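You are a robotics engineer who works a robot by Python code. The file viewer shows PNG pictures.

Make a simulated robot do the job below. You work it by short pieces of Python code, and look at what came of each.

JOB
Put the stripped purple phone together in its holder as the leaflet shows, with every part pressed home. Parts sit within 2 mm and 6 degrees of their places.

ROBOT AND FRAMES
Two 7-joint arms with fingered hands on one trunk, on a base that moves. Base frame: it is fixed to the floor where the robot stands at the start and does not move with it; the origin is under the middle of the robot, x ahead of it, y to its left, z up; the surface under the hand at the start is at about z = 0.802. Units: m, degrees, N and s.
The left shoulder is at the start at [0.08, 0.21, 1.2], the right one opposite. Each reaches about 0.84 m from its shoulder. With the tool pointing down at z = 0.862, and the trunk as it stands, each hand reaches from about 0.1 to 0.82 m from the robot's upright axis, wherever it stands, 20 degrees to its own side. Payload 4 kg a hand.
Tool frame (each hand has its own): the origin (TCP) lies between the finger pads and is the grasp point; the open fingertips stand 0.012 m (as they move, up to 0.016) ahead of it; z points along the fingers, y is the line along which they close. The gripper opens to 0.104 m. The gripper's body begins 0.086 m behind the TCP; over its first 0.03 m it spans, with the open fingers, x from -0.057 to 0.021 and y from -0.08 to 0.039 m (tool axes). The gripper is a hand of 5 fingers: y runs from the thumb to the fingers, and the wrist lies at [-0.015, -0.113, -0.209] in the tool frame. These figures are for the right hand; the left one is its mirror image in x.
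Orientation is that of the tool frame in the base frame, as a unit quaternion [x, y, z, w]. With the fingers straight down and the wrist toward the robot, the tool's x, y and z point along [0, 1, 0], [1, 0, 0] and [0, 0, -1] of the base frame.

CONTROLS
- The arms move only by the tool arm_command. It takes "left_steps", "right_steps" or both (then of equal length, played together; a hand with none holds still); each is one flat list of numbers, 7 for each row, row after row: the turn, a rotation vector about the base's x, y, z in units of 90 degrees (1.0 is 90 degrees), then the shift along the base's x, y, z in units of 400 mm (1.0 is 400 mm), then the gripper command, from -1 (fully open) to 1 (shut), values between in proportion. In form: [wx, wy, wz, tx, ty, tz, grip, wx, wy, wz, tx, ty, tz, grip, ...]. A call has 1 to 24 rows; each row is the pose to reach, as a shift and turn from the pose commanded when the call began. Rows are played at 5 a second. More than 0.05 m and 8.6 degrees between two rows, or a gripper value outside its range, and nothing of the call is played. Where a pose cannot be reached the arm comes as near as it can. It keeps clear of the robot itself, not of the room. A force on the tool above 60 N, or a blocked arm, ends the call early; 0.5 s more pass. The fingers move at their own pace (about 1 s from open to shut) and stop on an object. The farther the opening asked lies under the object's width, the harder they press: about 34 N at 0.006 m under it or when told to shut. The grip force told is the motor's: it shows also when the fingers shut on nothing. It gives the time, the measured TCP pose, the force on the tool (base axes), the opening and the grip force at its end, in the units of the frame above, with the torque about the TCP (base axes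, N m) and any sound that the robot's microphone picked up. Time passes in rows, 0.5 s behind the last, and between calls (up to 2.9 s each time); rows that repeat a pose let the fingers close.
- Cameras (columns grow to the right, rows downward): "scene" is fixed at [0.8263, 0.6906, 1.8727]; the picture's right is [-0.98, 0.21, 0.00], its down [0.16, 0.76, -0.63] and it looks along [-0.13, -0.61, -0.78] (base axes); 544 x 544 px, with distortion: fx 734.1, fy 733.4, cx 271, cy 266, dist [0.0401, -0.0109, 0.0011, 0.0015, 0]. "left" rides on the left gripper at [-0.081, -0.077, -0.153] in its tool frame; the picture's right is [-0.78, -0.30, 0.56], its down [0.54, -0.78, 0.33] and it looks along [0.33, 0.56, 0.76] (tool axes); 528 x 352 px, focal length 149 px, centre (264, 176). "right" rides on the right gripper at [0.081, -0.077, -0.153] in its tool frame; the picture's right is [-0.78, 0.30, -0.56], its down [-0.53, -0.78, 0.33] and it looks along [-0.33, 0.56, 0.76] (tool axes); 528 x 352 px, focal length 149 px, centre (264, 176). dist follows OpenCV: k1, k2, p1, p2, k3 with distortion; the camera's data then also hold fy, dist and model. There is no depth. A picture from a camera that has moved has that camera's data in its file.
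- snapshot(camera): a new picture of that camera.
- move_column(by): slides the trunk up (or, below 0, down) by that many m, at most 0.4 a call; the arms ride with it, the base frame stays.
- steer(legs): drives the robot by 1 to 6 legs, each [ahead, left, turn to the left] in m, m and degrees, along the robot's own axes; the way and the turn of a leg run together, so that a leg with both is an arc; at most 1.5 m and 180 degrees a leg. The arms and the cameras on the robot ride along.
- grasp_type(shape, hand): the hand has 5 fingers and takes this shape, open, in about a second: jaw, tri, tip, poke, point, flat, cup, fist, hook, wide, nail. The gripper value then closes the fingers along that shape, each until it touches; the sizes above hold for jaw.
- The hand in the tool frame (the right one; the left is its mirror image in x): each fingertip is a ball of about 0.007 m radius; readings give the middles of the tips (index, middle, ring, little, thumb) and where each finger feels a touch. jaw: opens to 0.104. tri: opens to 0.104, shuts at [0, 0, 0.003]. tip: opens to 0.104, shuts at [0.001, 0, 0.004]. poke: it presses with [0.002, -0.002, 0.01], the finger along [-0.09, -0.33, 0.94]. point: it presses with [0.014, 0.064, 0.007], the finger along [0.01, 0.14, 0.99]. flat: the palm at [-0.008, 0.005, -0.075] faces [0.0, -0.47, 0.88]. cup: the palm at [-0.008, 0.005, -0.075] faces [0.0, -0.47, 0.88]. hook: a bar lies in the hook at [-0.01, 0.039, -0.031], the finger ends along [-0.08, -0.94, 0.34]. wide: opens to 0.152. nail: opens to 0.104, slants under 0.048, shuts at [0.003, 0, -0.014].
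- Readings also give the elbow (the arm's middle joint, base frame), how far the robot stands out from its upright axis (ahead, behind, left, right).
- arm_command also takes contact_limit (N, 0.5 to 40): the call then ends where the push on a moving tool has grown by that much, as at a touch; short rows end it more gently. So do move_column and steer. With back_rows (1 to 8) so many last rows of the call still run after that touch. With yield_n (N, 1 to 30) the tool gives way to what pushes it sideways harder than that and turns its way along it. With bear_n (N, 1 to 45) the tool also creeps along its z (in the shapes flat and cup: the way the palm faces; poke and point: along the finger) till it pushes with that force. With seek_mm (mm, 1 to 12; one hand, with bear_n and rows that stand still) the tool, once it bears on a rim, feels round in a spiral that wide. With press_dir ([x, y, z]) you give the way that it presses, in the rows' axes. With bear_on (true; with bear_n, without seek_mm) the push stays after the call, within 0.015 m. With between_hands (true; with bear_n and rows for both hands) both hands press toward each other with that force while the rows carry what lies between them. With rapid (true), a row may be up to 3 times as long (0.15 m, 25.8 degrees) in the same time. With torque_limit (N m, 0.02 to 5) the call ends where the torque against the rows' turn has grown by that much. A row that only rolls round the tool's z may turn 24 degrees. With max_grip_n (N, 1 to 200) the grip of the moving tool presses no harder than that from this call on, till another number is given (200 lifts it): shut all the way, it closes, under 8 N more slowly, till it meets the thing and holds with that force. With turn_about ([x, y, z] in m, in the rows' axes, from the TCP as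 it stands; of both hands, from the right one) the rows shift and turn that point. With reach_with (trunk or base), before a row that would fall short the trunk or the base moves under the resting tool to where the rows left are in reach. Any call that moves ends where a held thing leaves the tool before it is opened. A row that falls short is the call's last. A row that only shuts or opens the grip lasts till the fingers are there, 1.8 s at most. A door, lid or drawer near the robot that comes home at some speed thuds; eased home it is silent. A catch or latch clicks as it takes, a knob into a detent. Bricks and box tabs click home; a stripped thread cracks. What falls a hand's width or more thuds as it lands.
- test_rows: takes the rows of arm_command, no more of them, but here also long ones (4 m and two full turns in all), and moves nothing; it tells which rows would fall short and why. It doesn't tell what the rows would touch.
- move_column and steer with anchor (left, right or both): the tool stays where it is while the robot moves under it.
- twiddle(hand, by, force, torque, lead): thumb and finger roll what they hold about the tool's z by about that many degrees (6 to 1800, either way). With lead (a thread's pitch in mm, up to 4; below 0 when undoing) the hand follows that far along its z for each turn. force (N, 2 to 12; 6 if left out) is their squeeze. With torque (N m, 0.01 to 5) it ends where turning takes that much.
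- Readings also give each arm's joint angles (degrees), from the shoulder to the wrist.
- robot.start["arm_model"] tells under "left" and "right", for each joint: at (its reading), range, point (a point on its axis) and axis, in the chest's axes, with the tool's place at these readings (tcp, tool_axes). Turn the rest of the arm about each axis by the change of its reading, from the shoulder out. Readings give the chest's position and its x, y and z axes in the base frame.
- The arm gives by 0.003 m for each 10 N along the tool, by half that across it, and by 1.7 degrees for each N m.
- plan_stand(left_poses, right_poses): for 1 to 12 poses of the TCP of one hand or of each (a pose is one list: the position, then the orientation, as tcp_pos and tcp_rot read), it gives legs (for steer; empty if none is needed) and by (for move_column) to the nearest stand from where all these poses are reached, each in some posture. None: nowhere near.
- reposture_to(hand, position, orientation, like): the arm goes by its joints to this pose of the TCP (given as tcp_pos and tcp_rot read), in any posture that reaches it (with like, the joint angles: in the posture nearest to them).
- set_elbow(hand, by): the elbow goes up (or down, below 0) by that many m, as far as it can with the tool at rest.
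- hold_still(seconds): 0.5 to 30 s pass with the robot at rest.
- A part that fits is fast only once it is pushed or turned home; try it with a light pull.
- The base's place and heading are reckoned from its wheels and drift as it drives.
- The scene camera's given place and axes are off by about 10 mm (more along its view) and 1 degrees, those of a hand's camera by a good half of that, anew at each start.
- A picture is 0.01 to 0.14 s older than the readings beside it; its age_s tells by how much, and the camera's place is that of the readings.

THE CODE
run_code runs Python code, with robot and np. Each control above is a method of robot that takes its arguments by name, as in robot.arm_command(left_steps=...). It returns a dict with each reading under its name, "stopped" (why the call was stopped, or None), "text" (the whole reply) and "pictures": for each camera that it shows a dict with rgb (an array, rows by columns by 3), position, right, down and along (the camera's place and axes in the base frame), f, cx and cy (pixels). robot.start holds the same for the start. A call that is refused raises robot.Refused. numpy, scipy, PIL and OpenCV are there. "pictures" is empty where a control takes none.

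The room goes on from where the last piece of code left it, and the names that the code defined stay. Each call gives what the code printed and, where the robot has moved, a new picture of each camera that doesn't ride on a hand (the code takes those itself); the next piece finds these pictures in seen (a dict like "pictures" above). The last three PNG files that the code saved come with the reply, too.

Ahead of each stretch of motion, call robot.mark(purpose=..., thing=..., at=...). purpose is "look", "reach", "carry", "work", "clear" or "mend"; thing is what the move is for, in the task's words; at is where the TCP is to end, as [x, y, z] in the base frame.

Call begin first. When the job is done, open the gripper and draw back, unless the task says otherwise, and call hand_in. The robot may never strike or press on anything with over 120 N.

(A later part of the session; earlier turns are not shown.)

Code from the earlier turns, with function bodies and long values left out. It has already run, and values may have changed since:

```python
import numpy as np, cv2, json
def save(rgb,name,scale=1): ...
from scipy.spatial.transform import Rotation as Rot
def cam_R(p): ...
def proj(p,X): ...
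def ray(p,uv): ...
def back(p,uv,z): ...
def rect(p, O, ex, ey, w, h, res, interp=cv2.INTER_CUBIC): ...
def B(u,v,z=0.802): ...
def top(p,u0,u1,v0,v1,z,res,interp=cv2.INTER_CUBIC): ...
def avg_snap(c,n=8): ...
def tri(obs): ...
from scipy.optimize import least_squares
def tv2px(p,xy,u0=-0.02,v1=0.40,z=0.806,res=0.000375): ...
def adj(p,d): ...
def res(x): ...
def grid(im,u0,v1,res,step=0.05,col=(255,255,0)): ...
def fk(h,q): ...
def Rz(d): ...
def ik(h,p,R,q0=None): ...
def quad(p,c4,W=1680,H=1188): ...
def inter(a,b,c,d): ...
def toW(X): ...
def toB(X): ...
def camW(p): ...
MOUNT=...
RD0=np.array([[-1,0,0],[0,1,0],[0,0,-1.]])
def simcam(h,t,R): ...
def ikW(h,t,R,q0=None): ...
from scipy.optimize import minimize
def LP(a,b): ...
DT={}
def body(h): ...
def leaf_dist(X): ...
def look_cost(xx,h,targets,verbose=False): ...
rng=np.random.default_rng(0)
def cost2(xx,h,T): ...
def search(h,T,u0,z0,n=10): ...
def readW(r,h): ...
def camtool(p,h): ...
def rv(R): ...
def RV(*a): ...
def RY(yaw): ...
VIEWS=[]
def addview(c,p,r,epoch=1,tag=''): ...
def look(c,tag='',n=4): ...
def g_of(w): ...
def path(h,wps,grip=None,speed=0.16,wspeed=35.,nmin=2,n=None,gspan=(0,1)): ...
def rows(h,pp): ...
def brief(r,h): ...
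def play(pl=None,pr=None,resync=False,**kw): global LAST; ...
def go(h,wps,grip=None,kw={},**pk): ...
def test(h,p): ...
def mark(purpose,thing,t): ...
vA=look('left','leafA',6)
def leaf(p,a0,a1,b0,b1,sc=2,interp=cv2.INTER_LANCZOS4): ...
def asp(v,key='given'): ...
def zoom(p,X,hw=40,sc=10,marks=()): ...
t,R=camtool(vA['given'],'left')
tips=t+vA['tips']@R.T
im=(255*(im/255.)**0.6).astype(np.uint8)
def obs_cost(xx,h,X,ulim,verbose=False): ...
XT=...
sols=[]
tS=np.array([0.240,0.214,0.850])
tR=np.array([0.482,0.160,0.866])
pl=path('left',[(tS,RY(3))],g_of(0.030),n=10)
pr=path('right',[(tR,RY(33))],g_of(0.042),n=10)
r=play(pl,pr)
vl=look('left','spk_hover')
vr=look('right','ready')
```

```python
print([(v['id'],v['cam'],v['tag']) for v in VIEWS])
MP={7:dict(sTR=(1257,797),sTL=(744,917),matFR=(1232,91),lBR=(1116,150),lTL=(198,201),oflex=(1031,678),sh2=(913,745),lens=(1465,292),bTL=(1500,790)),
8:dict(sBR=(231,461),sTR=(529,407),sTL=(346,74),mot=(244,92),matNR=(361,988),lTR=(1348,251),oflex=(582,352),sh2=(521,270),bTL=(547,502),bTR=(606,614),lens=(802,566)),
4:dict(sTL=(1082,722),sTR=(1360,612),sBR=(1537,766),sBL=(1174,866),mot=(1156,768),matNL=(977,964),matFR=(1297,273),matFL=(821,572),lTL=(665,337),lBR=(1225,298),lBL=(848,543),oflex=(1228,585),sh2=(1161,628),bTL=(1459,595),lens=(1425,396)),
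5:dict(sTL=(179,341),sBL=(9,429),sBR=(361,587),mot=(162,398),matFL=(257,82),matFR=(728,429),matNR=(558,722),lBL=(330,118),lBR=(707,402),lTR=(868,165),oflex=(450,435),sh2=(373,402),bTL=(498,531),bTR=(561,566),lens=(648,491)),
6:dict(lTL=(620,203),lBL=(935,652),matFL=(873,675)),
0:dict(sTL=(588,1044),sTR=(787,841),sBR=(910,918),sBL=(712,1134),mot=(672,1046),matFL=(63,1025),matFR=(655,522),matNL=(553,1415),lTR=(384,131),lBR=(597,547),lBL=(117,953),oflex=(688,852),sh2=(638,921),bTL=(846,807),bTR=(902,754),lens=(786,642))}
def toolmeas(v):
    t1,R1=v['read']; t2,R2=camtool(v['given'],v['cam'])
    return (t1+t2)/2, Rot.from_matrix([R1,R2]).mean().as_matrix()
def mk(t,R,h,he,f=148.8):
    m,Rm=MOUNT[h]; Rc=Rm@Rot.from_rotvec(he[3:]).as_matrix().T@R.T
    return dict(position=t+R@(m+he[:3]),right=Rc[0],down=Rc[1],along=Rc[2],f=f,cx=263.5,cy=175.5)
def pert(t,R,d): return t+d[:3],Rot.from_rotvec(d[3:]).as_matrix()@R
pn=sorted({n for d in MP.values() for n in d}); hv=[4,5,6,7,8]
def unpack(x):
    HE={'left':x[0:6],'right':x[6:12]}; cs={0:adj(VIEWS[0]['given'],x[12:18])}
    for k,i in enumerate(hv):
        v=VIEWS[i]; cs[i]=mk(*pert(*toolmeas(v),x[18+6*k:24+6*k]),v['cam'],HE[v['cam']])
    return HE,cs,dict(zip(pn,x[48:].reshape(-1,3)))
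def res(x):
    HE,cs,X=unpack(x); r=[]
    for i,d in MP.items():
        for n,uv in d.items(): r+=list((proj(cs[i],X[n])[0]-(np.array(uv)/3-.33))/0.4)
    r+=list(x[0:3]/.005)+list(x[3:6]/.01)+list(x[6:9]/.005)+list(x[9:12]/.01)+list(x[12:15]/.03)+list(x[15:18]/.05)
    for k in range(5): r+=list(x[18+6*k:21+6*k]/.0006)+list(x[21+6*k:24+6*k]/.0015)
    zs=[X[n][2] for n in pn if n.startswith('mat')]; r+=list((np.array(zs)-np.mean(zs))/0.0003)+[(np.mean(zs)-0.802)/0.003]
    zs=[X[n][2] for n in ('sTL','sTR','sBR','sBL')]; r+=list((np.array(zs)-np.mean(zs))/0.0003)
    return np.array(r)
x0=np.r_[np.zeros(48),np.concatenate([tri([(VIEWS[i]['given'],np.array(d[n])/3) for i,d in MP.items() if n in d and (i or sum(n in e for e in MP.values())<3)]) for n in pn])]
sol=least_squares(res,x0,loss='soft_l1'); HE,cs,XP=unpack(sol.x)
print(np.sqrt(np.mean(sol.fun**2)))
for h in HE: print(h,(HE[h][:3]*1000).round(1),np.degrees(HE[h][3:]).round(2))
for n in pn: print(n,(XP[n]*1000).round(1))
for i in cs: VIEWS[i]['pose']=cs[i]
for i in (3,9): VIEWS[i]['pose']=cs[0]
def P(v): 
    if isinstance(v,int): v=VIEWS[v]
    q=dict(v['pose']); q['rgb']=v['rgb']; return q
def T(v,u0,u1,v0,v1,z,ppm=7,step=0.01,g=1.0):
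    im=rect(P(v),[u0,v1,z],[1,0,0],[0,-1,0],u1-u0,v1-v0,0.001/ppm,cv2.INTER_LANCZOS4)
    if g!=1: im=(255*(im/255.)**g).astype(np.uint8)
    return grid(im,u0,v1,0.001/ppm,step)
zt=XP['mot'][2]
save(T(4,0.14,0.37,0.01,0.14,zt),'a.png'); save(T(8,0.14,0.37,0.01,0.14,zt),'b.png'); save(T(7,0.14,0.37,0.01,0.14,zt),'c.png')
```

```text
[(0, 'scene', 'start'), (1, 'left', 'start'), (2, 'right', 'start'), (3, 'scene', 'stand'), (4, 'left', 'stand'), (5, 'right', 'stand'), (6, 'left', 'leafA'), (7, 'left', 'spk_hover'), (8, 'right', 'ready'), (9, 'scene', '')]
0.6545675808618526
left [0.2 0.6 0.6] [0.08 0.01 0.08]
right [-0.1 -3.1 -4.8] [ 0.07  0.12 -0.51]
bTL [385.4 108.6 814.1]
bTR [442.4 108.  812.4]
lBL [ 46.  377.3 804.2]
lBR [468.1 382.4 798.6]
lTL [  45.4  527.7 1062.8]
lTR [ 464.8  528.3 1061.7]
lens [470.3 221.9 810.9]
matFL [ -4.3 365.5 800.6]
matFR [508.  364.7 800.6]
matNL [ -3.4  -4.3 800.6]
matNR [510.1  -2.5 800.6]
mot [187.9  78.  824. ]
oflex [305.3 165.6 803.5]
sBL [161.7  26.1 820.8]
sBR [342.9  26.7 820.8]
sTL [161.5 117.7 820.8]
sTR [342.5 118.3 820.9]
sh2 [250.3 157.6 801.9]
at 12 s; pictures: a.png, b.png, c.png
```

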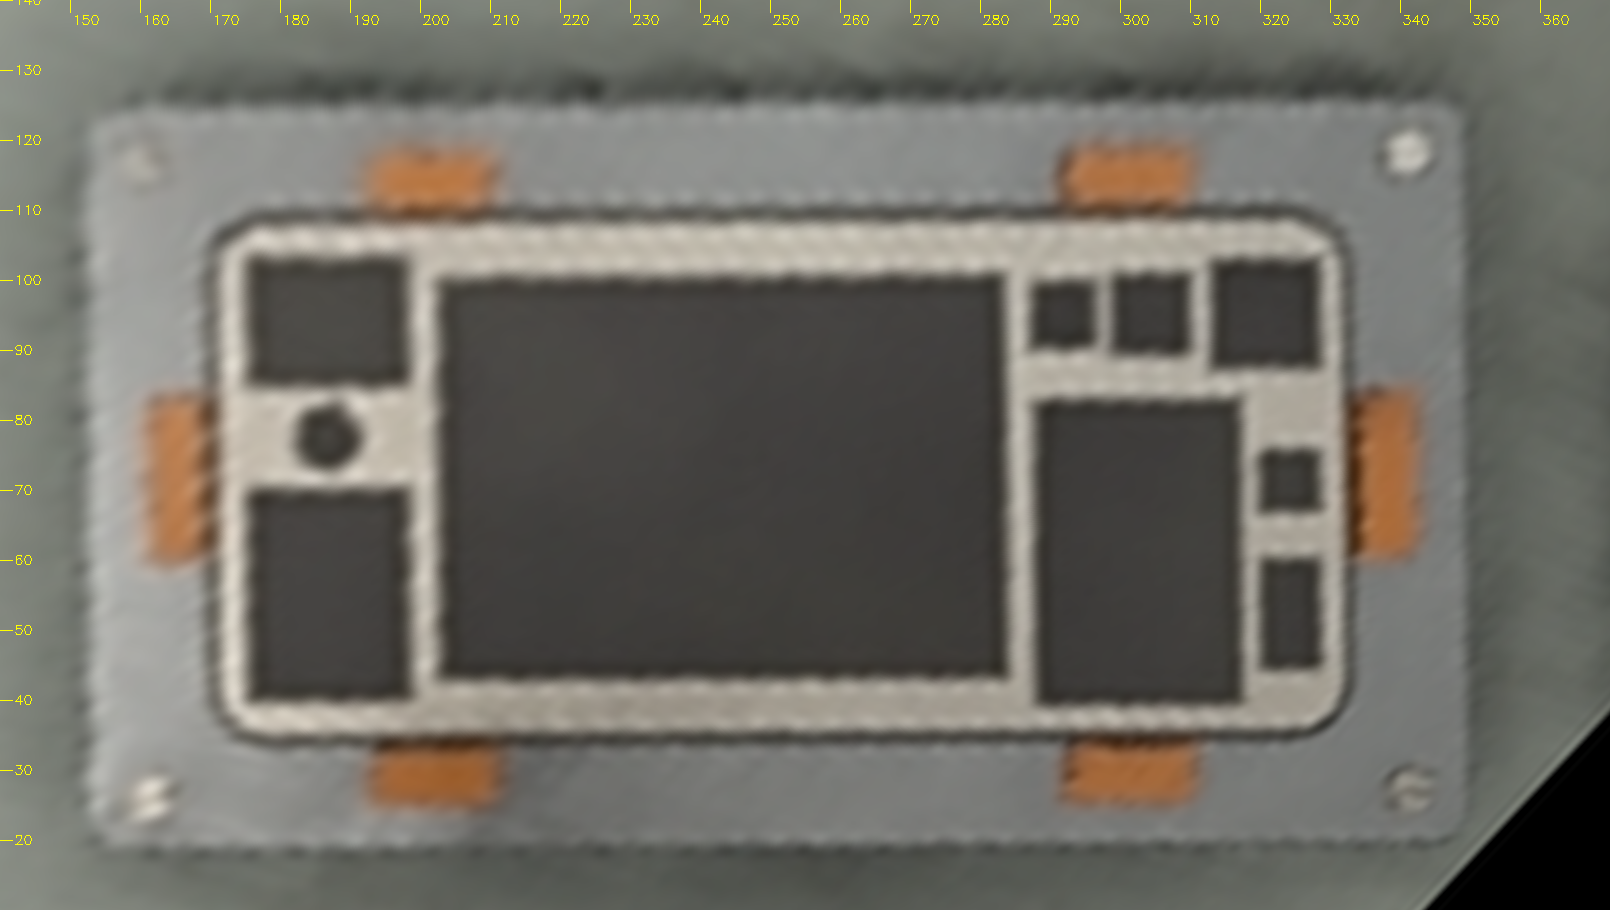

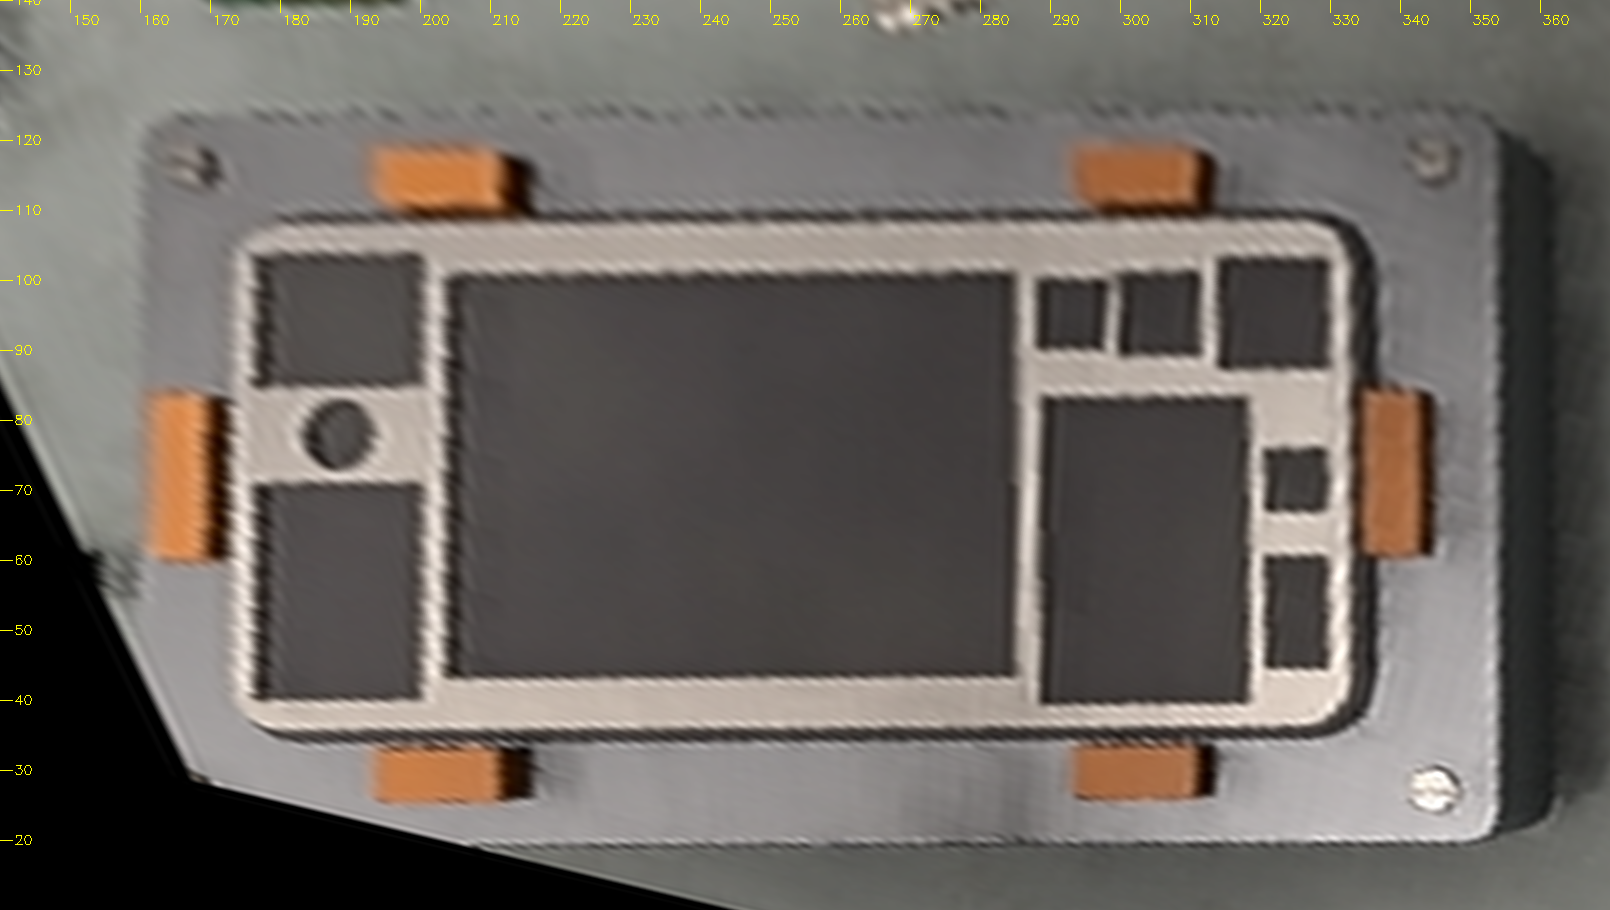

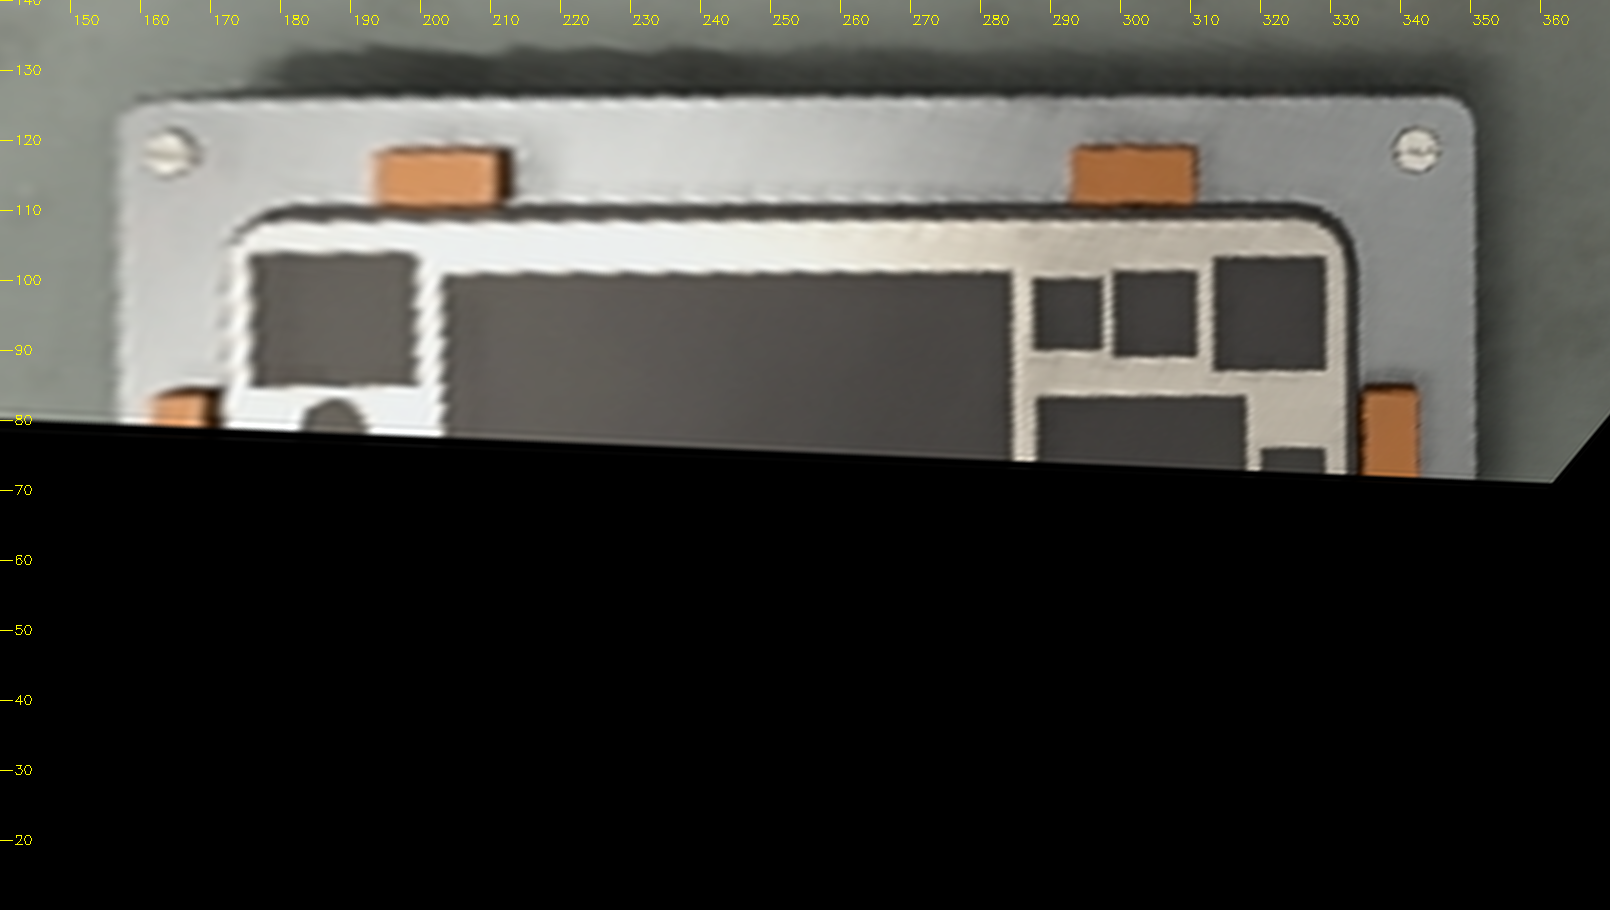

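```python
lib=r'''
from scipy.ndimage import map_coordinates, spline_filter
from scipy.sparse import lil_matrix
CHN={'Y':np.array([.3,.55,.15]),'RB':np.array([1.,0,-1.]),'BR':np.array([-1.,0,1.]),'PG':np.array([.6,-1.2,.6]),'GR':np.array([-1.,1.,0])}
PAR=globals().get('PAR',{}); FE=globals().get('FE',{})
def feat(name,c,w,h,z,yaw=0.,pol=1,ch='Y',r=0.,kind='rect',zb=None,sides=(0,1,2,3),thr=25,step=3.,wt=1.,mode='top',tilt=False):
    """mm and degrees; strings refer to shared parameters. sides: 0 right,1 far,2 left,3 near. mode: top / sil (silhouette) / back (only edges facing away) / front"""
    f=dict(name=name,pol=pol,ch=ch,r=r,kind=kind,sides=sides,thr=thr,step=step,wt=wt,mode=mode,k={})
    for k,val in dict(u=c[0],v=c[1],w=w,h=h,z=z,yaw=yaw,t=zb if zb is not None else 0.,rx=0.,ry=0.).items():
        if isinstance(val,str): f['k'][k]=val
        else: PAR[name+'.'+k]=float(val); f['k'][k]=name+'.'+k
    if kind=='circ': f['k']['h']=f['k']['w']
    FE[name]=f; return f
def fval(f,par=None):
    par=par or PAR; return {k:par[v] for k,v in f['k'].items()}
def fsamples(f):
    g=fval(f); A=[];N=[]
    if f['kind']=='circ':
        n=max(8,int(np.pi*g['w']/f['step'])); a=np.arange(n)/n*2*np.pi; N=np.c_[np.cos(a),np.sin(a)]; return N*0.5,N
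    for s in f['sides']:
        L=(g['h'],g['w'])[s%2]; Lu=L-2*max(f['r'],1.6); n=max(2,int(round(Lu/f['step']))+1)
        for a in np.linspace(-Lu/2,Lu/2,n)/L:
            A.append([(.5,a),(a,.5),(-.5,a),(a,-.5)][s]); N.append([(1,0),(0,1),(-1,0),(0,-1)][s])
    return np.array(A,float),np.array(N,float)
def fR(g):
    if g['rx']==0 and g['ry']==0:
        c,s=np.cos(np.radians(g['yaw'])),np.sin(np.radians(g['yaw'])); return np.array([[c,-s,0],[s,c,0],[0,0,1]])
    return Rz(g['yaw'])@Rot.from_rotvec(np.radians([g['rx'],g['ry'],0])).as_matrix()
def fpts(f,A,low,par=None):
    g=fval(f,par); return (np.c_[A*[g['w'],g['h']],-low*g['t']]@fR(g).T+[g['u'],g['v'],g['z']])/1000
def chan(v,ch):
    k='_c'+ch
    if k not in v: v[k]=spline_filter(v['rgb'].astype(float)@CHN[ch],3)
    return v[k]
def hand_spheres(h,t,R,tips):
    s=-1 if h=='left' else 1
    S=[(tips[0],.009),(tips[4],.0095),(tips[0]+[0,.010,-.008],.0105),(tips[0]+[0,.018,-.02],.012),(tips[0]*.5+[0,.028,-.035],.014),(tips[4]+[0,-.009,-.005],.0105),(tips[4]+[0,-.017,-.009],.012),(tips[4]*[1,.8,1]+[0,-.02,-.026],.014),(np.array([0,-.04,-.06]),.02),
       (tips[1],.016),(tips[2],.016),(tips[3],.016),(tips[1]+[0,.02,0],.016),(tips[2]+[0,.02,0],.016),(tips[3]+[0,.015,0],.016),
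       (np.array([-.015*s,.01,-.08]),.045),(np.array([-.015*s,-.035,-.11]),.048),(np.array([-.015*s,-.075,-.16]),.05),(np.array([.081*s,-.077,-.153]),.028),(np.array([-.015*s,-.113,-.209]),.065)]
    return t+np.array([a for a,_ in S])@R.T,np.array([b for _,b in S])
OWN=np.zeros((352,528),np.uint8)
cv2.fillPoly(OWN,[np.int32(np.array([[0,680],[230,620],[320,620],[520,490],[610,430],[690,440],[730,470],[720,530],[760,600],[760,690],[745,785],[700,780],[620,720],[500,900],[480,1056],[0,1056]])/3)],1)
def visible(v,X,extra=True):
    p=v['pose']; u=proj(p,X); H,W=v['rgb'].shape[:2]
    ok=(u[:,0]>4)&(u[:,0]<W-5)&(u[:,1]>4)&(u[:,1]<H-5)
    if v['cam']!='scene':
        m=OWN if v['cam']=='left' else OWN[:,::-1]; uc=np.clip(u,[0,0],[W-1,H-1]).astype(int); ok&=m[uc[:,1],uc[:,0]]==0
    d=X-p['position']; L=np.linalg.norm(d,axis=1); d=d/L[:,None]
    for h,(t,R,tips) in v.get('hands',{}).items():
        C,rad=hand_spheres(h,t,R,tips)
        if h==v['cam']: C,rad=C[:9],rad[:9]
        for c,r_ in zip(C,rad):
            a=d@(c-p['position']); dist=np.linalg.norm((c-p['position'])-a[:,None]*d,axis=1); ok&=~((dist<r_)&(a<L+r_*0.5)&(a>0))
    for name in v.get('occ',()):   # flat things that hide what is below them
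        if name not in FE: continue
        g=fval(FE[name])
        for z in (g['z'],g['z']-g['t']):
            tt=(z/1000-p['position'][2])/d[:,2]; Q=(p['position']+d*tt[:,None])*1000-[g['u'],g['v'],z]; Q=Q@fR(g)
            if extra is True or name!=extra: ok&=~((np.abs(Q[:,0])<g['w']/2+2)&(np.abs(Q[:,1])<g['h']/2+2)&(X[:,2]*1000<g['z']+0.5))
    return ok
def measure(v,name,rad=1.5):
    f=FE[name]; g=fval(f); p=v['pose']; A,N=fsamples(f); N3=np.c_[N,np.zeros(len(N))]@fR(g).T
    X=fpts(f,A,np.zeros(len(A))); front=np.einsum('ij,ij->i',p['position']-X,N3)>0
    low=(front*1.0) if f['mode']=='sil' else np.zeros(len(A)); X=fpts(f,A,low)
    ok=visible(v,X,name)
    if f['mode']=='back': ok&=~front
    if f['mode']=='front': ok&=front
    if (v['id'],name) in SKIP:
        for s in SKIP[(v['id'],name)]: ok&=~(N@np.array([(1,0),(0,1),(-1,0),(0,-1)][s])>0.7)
    if not ok.any(): return None
    A,N3,X,low=A[ok],N3[ok],X[ok],low[ok]; T3=np.cross(fR(g)[:,2],N3)
    u=proj(p,X); tg=proj(p,X+0.001*T3)-u; ppm=np.linalg.norm(tg,axis=1); tg/=ppm[:,None]; n=np.c_[tg[:,1],-tg[:,0]]
    n*=np.sign(np.einsum('ij,ij->i',proj(p,X+0.001*N3)-u,n))[:,None]
    ss=np.arange(-rad-1.5,rad+1.51,0.125); al=np.linspace(-1,1,5)[None,:]*np.minimum(ppm*f['step']/2,3)[:,None]*(0.5 if f['kind']=='circ' else 1)
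    Q=u[:,None,None,:]+ss[None,:,None,None]*n[:,None,None,:]+al[:,None,:,None]*tg[:,None,None,:]
    I=map_coordinates(chan(v,f['ch']),[Q[...,1],Q[...,0]],order=3,prefilter=False,mode='nearest').mean(2)
    D=-(I[:,10:]-I[:,:-10])*(f['pol'] or 1); sd=ss[5:-5]
    if f['pol']==0: D=np.abs(D)
    Dm=np.where(np.abs(sd)<=rad+0.13,D,-1e9); k=Dm.argmax(1); i=np.arange(len(k))
    good=(D[i,k]>f['thr'])&(np.abs(sd[k])<=rad)
    a,b,c=D[i,k-1],D[i,k],D[i,k+1]; s=sd[k]+0.125*np.clip(0.5*(a-c)/np.minimum(a-2*b+c,-1e-6),-1,1)
    if not good.any(): return None
    w=f['wt']*np.sqrt(np.clip(ppm*f['step']/3,0.3,1.3))
    return dict(name=name,A=A[good],low=low[good],q=(u+s[:,None]*n)[good],n=n[good],w=w[good],s=s[good])
SKIP=globals().get('SKIP',{})
def vpose(v,par=None):
    par=par or PAR; d=np.array([par[f"v{v.get('pid',v['id'])}.{k}"] for k in range(6)])*[.001,.001,.001,np.pi/180,np.pi/180,np.pi/180]
    if v['cam']=='scene': return adj(v['base'],d)
    he=np.array([par[f"{v['cam']}.{k}"] for k in range(6)])*[.001,.001,.001,np.pi/180,np.pi/180,np.pi/180]
    return mk(*pert(*v['tm'],d),v['cam'],he,par[v['cam']+'.f'])
def vtool(v,par=None):
    par=par or PAR; d=np.array([par[f"v{v['id']}.{k}"] for k in range(6)])*[.001,.001,.001,np.pi/180,np.pi/180,np.pi/180]
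    return pert(*v['tm'],d)
def vres(v,M,par=None):
    p=vpose(v,par); par=par or PAR
    if not M: return np.zeros(0)
    X=np.vstack([fpts(FE[m['name']],m['A'],m['low'],par) for m in M]); u=proj(p,X)
    q=np.vstack([m['q'] for m in M]); n=np.vstack([m['n'] for m in M]); w=np.concatenate([m['w'] for m in M])
    pb=np.concatenate([np.full(len(m['w']),FE[m['name']]['pol']*(FE[m['name']]['ch']=='Y')) for m in M])*par[v['cam']+'.bias']
    return (np.einsum('ij,ij->i',u-q,n)+pb)*w/0.25
def solve(vf,free,prior,rads=(2.5,1.5,1.2),quiet=False):
    """vf: {view id: feature names}; free: parameter names; prior: {name:(mean,sigma)}"""
    free=list(dict.fromkeys(free))
    for rad in rads:
        Ms={}
        for i,names in vf.items():
            v=VIEWS[i]; v['pose']=vpose(v); Ms[i]=[m for m in (measure(v,n,rad) for n in names) if m]
        dep={i:{k for m in Ms[i] for k in FE[m['name']]['k'].values()}|{f"v{VIEWS[i].get('pid',i)}.{k}" for k in range(6)}|{k for k in free if k.startswith(VIEWS[i]['cam']+'.')} for i in vf}
        for it in range(4):
            H=np.zeros((len(free),)*2); gr=np.zeros(len(free)); rs={}
            for i in vf:
                v=VIEWS[i]; r0=vres(v,Ms[i]); rs[i]=r0
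                if not len(r0): continue
                wt=1/(1+(r0/1.2)**2); idx=[j for j,k in enumerate(free) if k in dep[i]]; J=np.zeros((len(r0),len(idx)))
                off=np.cumsum([0]+[len(m['w']) for m in Ms[i]])
                for c,j in enumerate(idx):
                    k=free[j]; old=PAR[k]; PAR[k]=old+1e-3
                    sub=[a for a,m in enumerate(Ms[i]) if k in FE[m['name']]['k'].values()]
                    if sub:
                        rows_=np.concatenate([np.arange(off[a],off[a+1]) for a in sub]); J[rows_,c]=(vres(v,[Ms[i][a] for a in sub])-r0[rows_])/1e-3
                    else: J[:,c]=(vres(v,Ms[i])-r0)/1e-3
                    PAR[k]=old
                H[np.ix_(idx,idx)]+=J.T@(J*wt[:,None]); gr[idx]+=J.T@(r0*wt)
            for j,k in enumerate(free):
                if k in prior: H[j,j]+=1/prior[k][1]**2; gr[j]+=(PAR[k]-prior[k][0])/prior[k][1]**2
                else: H[j,j]+=1e-2
            dx=-np.linalg.solve(H,gr)
            for k,d in zip(free,dx): PAR[k]+=d
    for i in vf: VIEWS[i]['pose']=vpose(VIEWS[i]); VIEWS[i].setdefault('M',{}).update({m['name']:m for m in Ms[i]})
    if not quiet: print('fit',{i:(len(r),round(float(np.median(np.abs(r))*0.25*1.48),2) if len(r) else None) for i,r in rs.items()})
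    return dict(zip(free,np.sqrt(np.diag(np.linalg.inv(H)))))
def vkeys(i): return [f'v{i}.{k}' for k in range(6)]
def vprior(i,st=0.3,sr=0.05): return {f'v{i}.{k}':(0,st if k<3 else sr) for k in range(6)}
def outline(f,low=0.):
    if f['kind']=='circ': a=np.linspace(0,2*np.pi,25); A=np.c_[np.cos(a),np.sin(a)]*.5
    else: A=np.array([[.5,.5],[-.5,.5],[-.5,-.5],[.5,-.5],[.5,.5]])
    return fpts(f,A,np.full(len(A),low))
def Z(v,X,hw=30,sc=12,names=(),g=0.75,pts=(),dots=False):
    """zoom of a view round X with outlines, turned so that the far side of the bench is up"""
    if isinstance(v,int): v=VIEWS[v]
    p=v['pose']; X=np.asarray(X,float); c=proj(p,X)[0]; e=proj(p,X+[0.001,0,0])[0]-c; a=np.arctan2(e[1],e[0])
    J=np.stack([proj(p,X+0.001*k)[0]-c for k in np.eye(3)],1); k=sc/np.sqrt(np.prod(np.linalg.svd(J,compute_uv=False)))
    Rm=k*np.array([[np.cos(a),np.sin(a)],[-np.sin(a),np.cos(a)]]); M=np.c_[Rm,hw*sc-Rm@c]
    im=cv2.warpAffine(v['rgb'],M,(2*hw*sc,2*hw*sc),flags=cv2.INTER_LANCZOS4); im=(255*(im/255.)**g).astype(np.uint8)
    tr=lambda u:np.int32(np.round((u@Rm.T+M[:,2])*16)); cols=[(255,0,0),(0,255,0),(0,200,255),(255,255,0),(255,0,255)]
    for j,n in enumerate(names):
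        cv2.polylines(im,[tr(proj(p,outline(FE[n])))],False,cols[j%5],1,cv2.LINE_AA,4)
        if dots and n in v.get('M',{}):
            for q in tr(v['M'][n]['q']): cv2.circle(im,tuple(int(a) for a in q),40,cols[j%5],-1,cv2.LINE_AA,4)
    for Xp,rad in pts:
        q=tr(proj(p,Xp))[0]; cv2.circle(im,tuple(int(a) for a in q),int(max(2,rad*1000*sc)*16),(255,255,0),1,cv2.LINE_AA,4)
    cv2.putText(im,f"{v['id']} {v['cam']}",(4,16),0,0.5,(255,255,0),1)
    return im
def ctr(n): g=fval(FE[n]); return np.array([g['u'],g['v'],g['z']])/1000
def show(n,sd=None):
    f=FE[n]; g=fval(f); print(n,' '.join(f"{k}={g[k]:.2f}"+(f"±{sd[f['k'][k]]:.2f}" if sd and f['k'][k] in sd else '') for k in g if k not in('rx','ry') or g[k]))
def keys(n,ks='u v z w h yaw'): return [FE[n]['k'][k] for k in ks.split()]
def tile(ims,nc=None):
    nc=nc or len(ims); ims=list(ims)
    while len(ims)%nc: ims.append(np.zeros_like(ims[0]))
    return np.vstack([np.hstack(ims[i:i+nc]) for i in range(0,len(ims),nc)])
'''
open('lib.py','w').write(lib); exec(lib)
for h in HE:
    for k in range(6): PAR[f'{h}.{k}']=HE[h][k]*(1000 if k<3 else 180/np.pi)
    PAR[h+'.f']=148.8; PAR[h+'.bias']=0.
PAR['scene.bias']=0.
for k,i in enumerate(hv):
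    VIEWS[i]['tm']=toolmeas(VIEWS[i])
    for j in range(6): PAR[f'v{i}.{j}']=sol.x[18+6*k+j]*(1000 if j<3 else 180/np.pi)
for i in (0,3,9): VIEWS[i]['base']=cs[0]; VIEWS[i]['pid']=0
for j in range(6): PAR[f'v0.{j}']=0.
hs=lambda i:(*VIEWS[i]['tm'],VIEWS[i]['tips'])
for i in (4,5): VIEWS[i]['hands']={'left':hs(4),'right':hs(5)}
VIEWS[6]['hands']={'left':hs(6)}
for i in (7,8,9): VIEWS[i]['hands']={'left':hs(7),'right':hs(8)}
PAR.update({'ph.z':824.5,'ph.yaw':0.,'cl.z':824.,'cl.t':3.5,'ho.z':820.5,'mat.z':801.})
for n,c,w,h in [('Pspk',(187.5,94.3),24,18.7),('Pblue',(187.5,55.3),24,30.7),('Pbat',(243.7,72),81.5,58),('PcS',(292.5,95.2),10.3,10.3),('PcM',(305,95.2),12.2,12.2),('PcL',(321.4,95.2),16.2,16.2),('Pmain',(303,61.4),30,43.8),('Pfront',(324.7,71.3),9.4,9.4),('Pear',(324.7,52.6),9.4,16.2)]:
    feat(n,c,w,h,'ph.z','ph.yaw',pol=-1)
feat('Pmot',(187.5,77.7),10,10,'ph.z','ph.yaw',pol=-1,kind='circ',step=2.5)
feat('Pout',(252.5,72.2),159,72.5,'ph.z','ph.yaw',pol=1,r=10,step=4,wt=0.6)
for n,c,w,h in [('c1',(202,115),18,8),('c2',(302,115),18,8),('c3',(202,29.5),18,8),('c4',(302,29.5),18,8),('c5',(165.5,72),8,24),('c6',(338.5,72),8,24)]:
    feat(n,c,w,h,'cl.z','ph.yaw',pol=1,ch='RB',mode='back',thr=20,zb='cl.t',wt=0.7)
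feat('hold',(252.5,72.3),195,106,'ho.z','ph.yaw',pol=1,r=7,step=6,mode='front',thr=18,wt=0.6)
feat('mat',(252.5,181),512.5,369,'mat.z',0.,pol=1,ch='RB',r=10,step=10,thr=15,wt=0.5,mode='back')
POCK=['Pspk','Pblue','Pbat','PcS','PcM','PcL','Pmain','Pfront','Pear','Pmot']; CL=['c1','c2','c3','c4','c5','c6']
ims=[T(v,-0.02,0.54,-0.02,0.40,0.803,3,0.05) for v in (7,8)]
save(ims[0],'a.png'); save(ims[1],'b.png'); save(T(0,-0.02,0.54,-0.02,0.40,0.803,3,0.05),'c.png')
```

```text
at 12 s; pictures: a.png, b.png, c.png
```

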